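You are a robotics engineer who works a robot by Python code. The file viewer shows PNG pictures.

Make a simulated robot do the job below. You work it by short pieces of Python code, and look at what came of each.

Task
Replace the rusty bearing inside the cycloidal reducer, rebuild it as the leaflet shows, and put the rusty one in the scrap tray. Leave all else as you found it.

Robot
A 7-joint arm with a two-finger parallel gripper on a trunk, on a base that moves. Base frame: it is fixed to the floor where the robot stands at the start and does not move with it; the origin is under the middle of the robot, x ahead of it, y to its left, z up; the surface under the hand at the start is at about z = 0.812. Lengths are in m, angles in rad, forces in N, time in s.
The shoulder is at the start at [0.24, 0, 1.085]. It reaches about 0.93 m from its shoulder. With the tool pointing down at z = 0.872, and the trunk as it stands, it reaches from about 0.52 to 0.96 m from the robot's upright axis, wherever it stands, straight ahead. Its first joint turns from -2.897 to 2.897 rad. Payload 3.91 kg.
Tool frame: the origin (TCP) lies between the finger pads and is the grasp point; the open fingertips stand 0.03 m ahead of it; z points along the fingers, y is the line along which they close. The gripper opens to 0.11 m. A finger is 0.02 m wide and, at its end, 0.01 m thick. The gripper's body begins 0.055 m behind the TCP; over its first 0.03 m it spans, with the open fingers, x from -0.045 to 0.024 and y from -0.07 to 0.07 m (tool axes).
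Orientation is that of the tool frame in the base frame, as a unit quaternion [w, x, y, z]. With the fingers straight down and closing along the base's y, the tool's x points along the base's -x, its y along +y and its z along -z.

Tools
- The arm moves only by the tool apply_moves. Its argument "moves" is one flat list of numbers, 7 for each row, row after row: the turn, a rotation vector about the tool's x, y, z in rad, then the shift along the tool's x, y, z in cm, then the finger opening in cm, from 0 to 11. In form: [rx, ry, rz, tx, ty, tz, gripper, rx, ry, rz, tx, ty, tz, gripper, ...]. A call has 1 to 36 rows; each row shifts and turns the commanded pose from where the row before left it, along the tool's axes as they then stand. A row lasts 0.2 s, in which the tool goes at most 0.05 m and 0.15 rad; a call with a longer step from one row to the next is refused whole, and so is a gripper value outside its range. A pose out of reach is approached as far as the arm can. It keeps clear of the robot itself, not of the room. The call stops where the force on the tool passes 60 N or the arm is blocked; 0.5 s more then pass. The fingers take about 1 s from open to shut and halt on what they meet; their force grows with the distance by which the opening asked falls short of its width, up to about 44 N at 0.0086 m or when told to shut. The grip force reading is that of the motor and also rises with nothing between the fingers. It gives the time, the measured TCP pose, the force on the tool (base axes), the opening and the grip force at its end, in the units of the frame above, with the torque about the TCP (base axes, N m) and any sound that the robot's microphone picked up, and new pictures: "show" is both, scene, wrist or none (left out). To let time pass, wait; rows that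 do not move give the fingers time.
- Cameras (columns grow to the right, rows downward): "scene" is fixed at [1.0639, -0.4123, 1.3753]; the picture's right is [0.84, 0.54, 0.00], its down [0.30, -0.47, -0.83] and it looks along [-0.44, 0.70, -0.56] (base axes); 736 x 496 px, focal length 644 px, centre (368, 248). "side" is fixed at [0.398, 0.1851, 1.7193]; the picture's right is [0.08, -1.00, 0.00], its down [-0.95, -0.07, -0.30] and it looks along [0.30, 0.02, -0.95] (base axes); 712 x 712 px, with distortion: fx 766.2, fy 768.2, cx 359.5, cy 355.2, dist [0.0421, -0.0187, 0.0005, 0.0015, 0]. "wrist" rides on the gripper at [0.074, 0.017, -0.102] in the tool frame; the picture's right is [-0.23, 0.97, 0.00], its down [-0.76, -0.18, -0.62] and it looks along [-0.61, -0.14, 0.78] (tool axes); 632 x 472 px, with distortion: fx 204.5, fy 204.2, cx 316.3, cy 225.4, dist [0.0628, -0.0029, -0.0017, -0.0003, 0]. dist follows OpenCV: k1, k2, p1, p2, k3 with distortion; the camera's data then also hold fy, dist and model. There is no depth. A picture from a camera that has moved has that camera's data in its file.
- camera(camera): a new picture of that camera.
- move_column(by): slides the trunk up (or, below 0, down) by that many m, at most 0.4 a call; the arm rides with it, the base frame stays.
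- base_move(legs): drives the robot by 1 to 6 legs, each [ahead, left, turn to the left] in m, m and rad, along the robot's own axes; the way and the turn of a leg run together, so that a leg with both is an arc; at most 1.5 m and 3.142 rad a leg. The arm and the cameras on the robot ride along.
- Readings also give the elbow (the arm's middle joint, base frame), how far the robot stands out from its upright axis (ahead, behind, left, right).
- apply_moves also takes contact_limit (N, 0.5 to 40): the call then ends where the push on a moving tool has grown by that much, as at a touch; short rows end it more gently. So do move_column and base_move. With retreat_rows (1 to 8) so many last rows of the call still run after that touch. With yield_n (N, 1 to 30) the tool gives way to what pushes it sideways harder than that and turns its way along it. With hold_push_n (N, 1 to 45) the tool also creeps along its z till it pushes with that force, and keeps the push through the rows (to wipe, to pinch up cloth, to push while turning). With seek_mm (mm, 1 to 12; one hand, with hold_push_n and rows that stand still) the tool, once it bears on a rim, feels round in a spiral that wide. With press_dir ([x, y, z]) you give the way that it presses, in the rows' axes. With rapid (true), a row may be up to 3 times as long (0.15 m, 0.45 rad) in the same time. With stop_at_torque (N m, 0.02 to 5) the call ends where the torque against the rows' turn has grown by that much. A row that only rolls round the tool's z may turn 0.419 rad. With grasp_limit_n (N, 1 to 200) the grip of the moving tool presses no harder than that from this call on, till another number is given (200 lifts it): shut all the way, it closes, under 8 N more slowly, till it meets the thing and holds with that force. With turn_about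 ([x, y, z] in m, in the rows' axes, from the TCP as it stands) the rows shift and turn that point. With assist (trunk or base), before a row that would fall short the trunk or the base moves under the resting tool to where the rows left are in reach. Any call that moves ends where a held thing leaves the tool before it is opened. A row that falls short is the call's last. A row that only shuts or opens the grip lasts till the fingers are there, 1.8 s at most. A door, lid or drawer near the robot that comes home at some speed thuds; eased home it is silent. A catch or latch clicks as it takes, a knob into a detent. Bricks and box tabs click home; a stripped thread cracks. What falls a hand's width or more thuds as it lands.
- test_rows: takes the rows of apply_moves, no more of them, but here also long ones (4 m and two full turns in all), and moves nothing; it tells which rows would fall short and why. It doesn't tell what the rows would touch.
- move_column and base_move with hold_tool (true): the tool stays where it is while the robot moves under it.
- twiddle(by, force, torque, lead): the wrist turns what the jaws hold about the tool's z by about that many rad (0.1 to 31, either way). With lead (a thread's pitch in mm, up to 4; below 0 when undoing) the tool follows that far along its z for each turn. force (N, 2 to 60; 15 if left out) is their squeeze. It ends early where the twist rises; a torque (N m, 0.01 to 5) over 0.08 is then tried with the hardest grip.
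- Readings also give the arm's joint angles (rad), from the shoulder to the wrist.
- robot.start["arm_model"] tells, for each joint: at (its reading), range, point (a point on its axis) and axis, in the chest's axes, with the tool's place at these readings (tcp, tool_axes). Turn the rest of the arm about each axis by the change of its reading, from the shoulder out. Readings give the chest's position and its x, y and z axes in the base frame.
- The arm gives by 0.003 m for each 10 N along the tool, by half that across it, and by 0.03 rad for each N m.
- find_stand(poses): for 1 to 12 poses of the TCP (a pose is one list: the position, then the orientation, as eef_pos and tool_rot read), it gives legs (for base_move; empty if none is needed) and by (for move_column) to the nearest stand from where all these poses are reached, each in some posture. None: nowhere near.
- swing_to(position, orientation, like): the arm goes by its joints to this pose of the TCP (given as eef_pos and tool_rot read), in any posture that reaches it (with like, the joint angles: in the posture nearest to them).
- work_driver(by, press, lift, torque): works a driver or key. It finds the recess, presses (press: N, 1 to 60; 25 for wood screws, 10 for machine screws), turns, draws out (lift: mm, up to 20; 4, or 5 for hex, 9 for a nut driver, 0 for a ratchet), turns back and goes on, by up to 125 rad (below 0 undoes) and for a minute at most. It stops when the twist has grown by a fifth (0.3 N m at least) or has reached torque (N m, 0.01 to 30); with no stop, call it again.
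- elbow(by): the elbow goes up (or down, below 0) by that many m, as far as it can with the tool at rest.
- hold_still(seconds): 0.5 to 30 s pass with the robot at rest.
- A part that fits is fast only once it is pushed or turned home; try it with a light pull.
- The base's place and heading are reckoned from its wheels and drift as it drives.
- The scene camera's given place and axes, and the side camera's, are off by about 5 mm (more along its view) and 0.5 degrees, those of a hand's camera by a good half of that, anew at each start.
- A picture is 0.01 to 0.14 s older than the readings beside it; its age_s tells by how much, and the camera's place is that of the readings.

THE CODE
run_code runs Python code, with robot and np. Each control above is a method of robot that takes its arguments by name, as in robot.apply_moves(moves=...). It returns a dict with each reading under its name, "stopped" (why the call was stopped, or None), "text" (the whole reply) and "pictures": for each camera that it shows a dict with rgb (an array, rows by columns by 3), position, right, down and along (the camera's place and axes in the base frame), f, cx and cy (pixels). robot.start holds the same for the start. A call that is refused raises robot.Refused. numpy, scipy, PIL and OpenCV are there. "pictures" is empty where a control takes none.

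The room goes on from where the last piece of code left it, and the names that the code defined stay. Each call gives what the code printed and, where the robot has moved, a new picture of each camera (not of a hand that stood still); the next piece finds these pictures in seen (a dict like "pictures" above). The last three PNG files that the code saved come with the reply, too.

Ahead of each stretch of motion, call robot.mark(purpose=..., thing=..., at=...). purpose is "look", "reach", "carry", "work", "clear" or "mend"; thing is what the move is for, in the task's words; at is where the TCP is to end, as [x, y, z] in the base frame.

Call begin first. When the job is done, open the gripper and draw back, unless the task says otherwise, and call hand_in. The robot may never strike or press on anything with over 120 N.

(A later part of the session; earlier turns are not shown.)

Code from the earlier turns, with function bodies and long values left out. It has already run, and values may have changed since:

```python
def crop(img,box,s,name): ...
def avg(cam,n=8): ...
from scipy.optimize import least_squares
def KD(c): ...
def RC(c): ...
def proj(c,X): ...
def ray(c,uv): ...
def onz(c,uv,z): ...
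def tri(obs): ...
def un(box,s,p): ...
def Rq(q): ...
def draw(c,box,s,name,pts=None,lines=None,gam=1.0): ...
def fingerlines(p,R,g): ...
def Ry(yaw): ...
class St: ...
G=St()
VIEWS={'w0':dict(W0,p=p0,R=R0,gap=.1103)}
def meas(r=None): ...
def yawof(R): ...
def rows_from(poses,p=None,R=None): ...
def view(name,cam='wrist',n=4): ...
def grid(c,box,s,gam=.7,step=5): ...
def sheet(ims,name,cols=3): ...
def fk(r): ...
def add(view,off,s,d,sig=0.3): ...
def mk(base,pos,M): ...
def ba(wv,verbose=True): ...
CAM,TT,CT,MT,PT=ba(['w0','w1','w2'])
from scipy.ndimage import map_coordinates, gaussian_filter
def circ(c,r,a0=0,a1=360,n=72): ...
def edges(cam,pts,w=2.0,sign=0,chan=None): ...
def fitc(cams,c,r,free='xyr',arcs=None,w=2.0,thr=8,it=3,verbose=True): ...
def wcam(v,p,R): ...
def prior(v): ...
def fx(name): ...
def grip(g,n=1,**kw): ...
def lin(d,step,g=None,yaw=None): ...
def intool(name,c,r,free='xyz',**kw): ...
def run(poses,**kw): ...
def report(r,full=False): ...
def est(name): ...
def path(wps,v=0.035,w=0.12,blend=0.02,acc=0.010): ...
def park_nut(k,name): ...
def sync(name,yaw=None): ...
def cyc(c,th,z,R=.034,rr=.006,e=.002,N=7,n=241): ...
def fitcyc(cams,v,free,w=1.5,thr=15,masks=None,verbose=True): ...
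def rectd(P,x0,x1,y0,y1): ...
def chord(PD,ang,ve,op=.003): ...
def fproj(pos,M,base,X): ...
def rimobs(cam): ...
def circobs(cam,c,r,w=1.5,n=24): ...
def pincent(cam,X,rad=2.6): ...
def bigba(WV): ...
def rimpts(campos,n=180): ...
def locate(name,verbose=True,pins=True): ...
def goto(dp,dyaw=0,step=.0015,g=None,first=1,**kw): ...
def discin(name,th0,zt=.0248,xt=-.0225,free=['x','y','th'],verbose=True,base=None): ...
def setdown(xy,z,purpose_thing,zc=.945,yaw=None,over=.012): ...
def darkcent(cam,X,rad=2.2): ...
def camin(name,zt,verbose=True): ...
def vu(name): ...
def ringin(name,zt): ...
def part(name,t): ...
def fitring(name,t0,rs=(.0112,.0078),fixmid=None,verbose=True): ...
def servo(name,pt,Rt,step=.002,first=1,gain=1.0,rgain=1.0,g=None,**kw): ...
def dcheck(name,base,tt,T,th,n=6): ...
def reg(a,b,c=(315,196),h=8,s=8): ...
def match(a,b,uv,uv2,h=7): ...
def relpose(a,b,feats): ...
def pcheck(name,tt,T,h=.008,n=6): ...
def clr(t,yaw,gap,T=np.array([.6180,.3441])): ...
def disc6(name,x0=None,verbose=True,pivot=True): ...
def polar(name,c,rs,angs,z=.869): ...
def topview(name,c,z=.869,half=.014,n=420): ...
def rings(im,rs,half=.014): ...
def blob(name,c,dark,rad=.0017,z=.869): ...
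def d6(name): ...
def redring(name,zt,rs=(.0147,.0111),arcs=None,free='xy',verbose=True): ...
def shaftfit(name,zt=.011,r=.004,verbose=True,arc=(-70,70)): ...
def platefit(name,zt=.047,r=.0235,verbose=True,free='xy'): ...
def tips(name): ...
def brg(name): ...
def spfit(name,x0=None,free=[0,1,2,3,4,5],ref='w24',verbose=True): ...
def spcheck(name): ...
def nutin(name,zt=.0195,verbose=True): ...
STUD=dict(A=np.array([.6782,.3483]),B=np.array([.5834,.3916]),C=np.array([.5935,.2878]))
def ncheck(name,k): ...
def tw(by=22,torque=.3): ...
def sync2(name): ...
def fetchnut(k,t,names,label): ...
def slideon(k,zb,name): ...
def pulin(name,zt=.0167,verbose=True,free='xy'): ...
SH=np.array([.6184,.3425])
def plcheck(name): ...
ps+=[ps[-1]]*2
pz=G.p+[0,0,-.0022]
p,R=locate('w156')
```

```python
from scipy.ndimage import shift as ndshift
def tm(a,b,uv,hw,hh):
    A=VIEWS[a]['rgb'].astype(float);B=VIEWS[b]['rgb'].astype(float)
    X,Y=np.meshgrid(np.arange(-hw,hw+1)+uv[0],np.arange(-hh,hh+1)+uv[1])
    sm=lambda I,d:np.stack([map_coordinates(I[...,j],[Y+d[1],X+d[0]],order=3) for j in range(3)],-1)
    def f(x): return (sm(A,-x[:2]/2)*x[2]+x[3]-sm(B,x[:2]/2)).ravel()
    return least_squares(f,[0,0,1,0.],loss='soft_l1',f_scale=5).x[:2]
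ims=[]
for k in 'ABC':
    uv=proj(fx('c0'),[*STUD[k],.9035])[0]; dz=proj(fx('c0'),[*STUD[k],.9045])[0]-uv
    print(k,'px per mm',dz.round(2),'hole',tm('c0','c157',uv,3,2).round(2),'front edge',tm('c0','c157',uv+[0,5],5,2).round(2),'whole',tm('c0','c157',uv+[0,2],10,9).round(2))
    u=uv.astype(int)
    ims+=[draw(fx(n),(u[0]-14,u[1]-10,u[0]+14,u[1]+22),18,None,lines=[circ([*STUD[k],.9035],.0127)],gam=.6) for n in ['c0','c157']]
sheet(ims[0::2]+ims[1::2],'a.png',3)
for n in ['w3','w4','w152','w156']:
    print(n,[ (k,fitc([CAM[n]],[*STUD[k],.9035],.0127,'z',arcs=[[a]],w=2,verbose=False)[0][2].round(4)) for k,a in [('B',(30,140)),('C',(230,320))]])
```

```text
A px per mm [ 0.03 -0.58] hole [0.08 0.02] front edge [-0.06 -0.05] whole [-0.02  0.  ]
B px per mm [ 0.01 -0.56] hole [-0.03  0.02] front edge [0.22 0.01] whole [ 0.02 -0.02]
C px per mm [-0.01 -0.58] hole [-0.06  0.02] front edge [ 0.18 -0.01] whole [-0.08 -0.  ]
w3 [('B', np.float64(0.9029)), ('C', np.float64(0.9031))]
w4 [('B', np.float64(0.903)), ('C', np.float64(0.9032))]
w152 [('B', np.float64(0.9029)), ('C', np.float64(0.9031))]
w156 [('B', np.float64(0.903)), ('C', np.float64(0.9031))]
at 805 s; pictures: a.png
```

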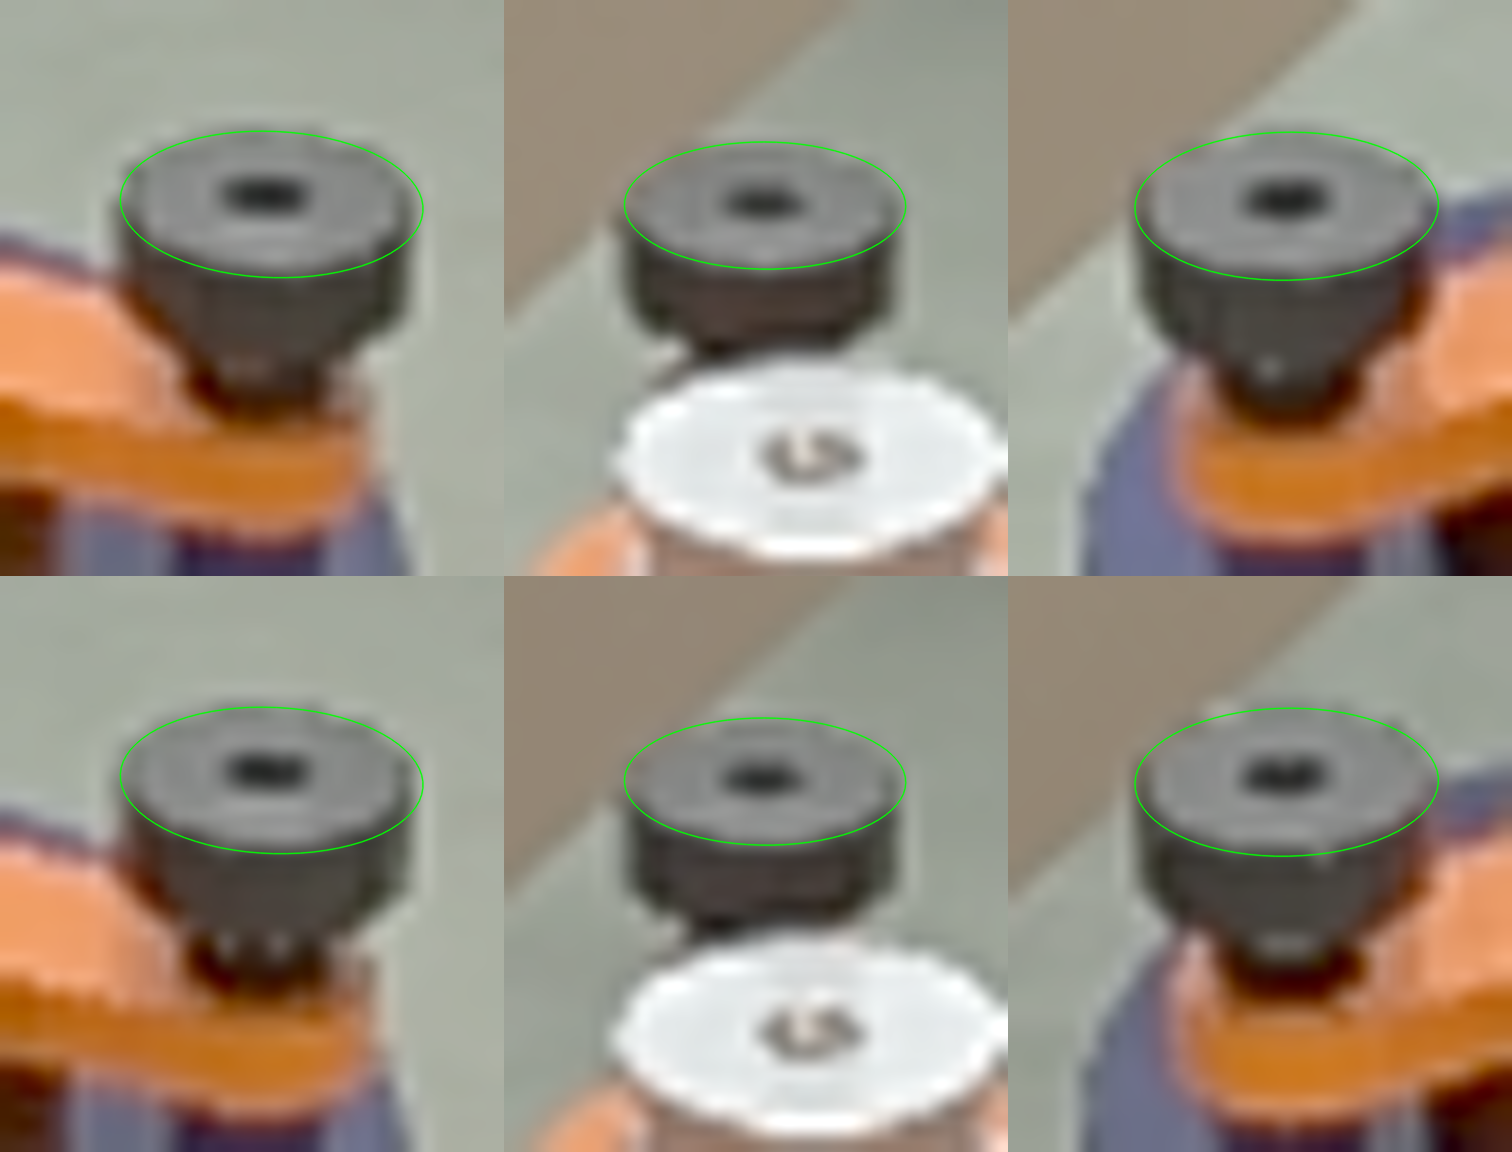

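Request:
hand_in()

```text
Handed in.
```

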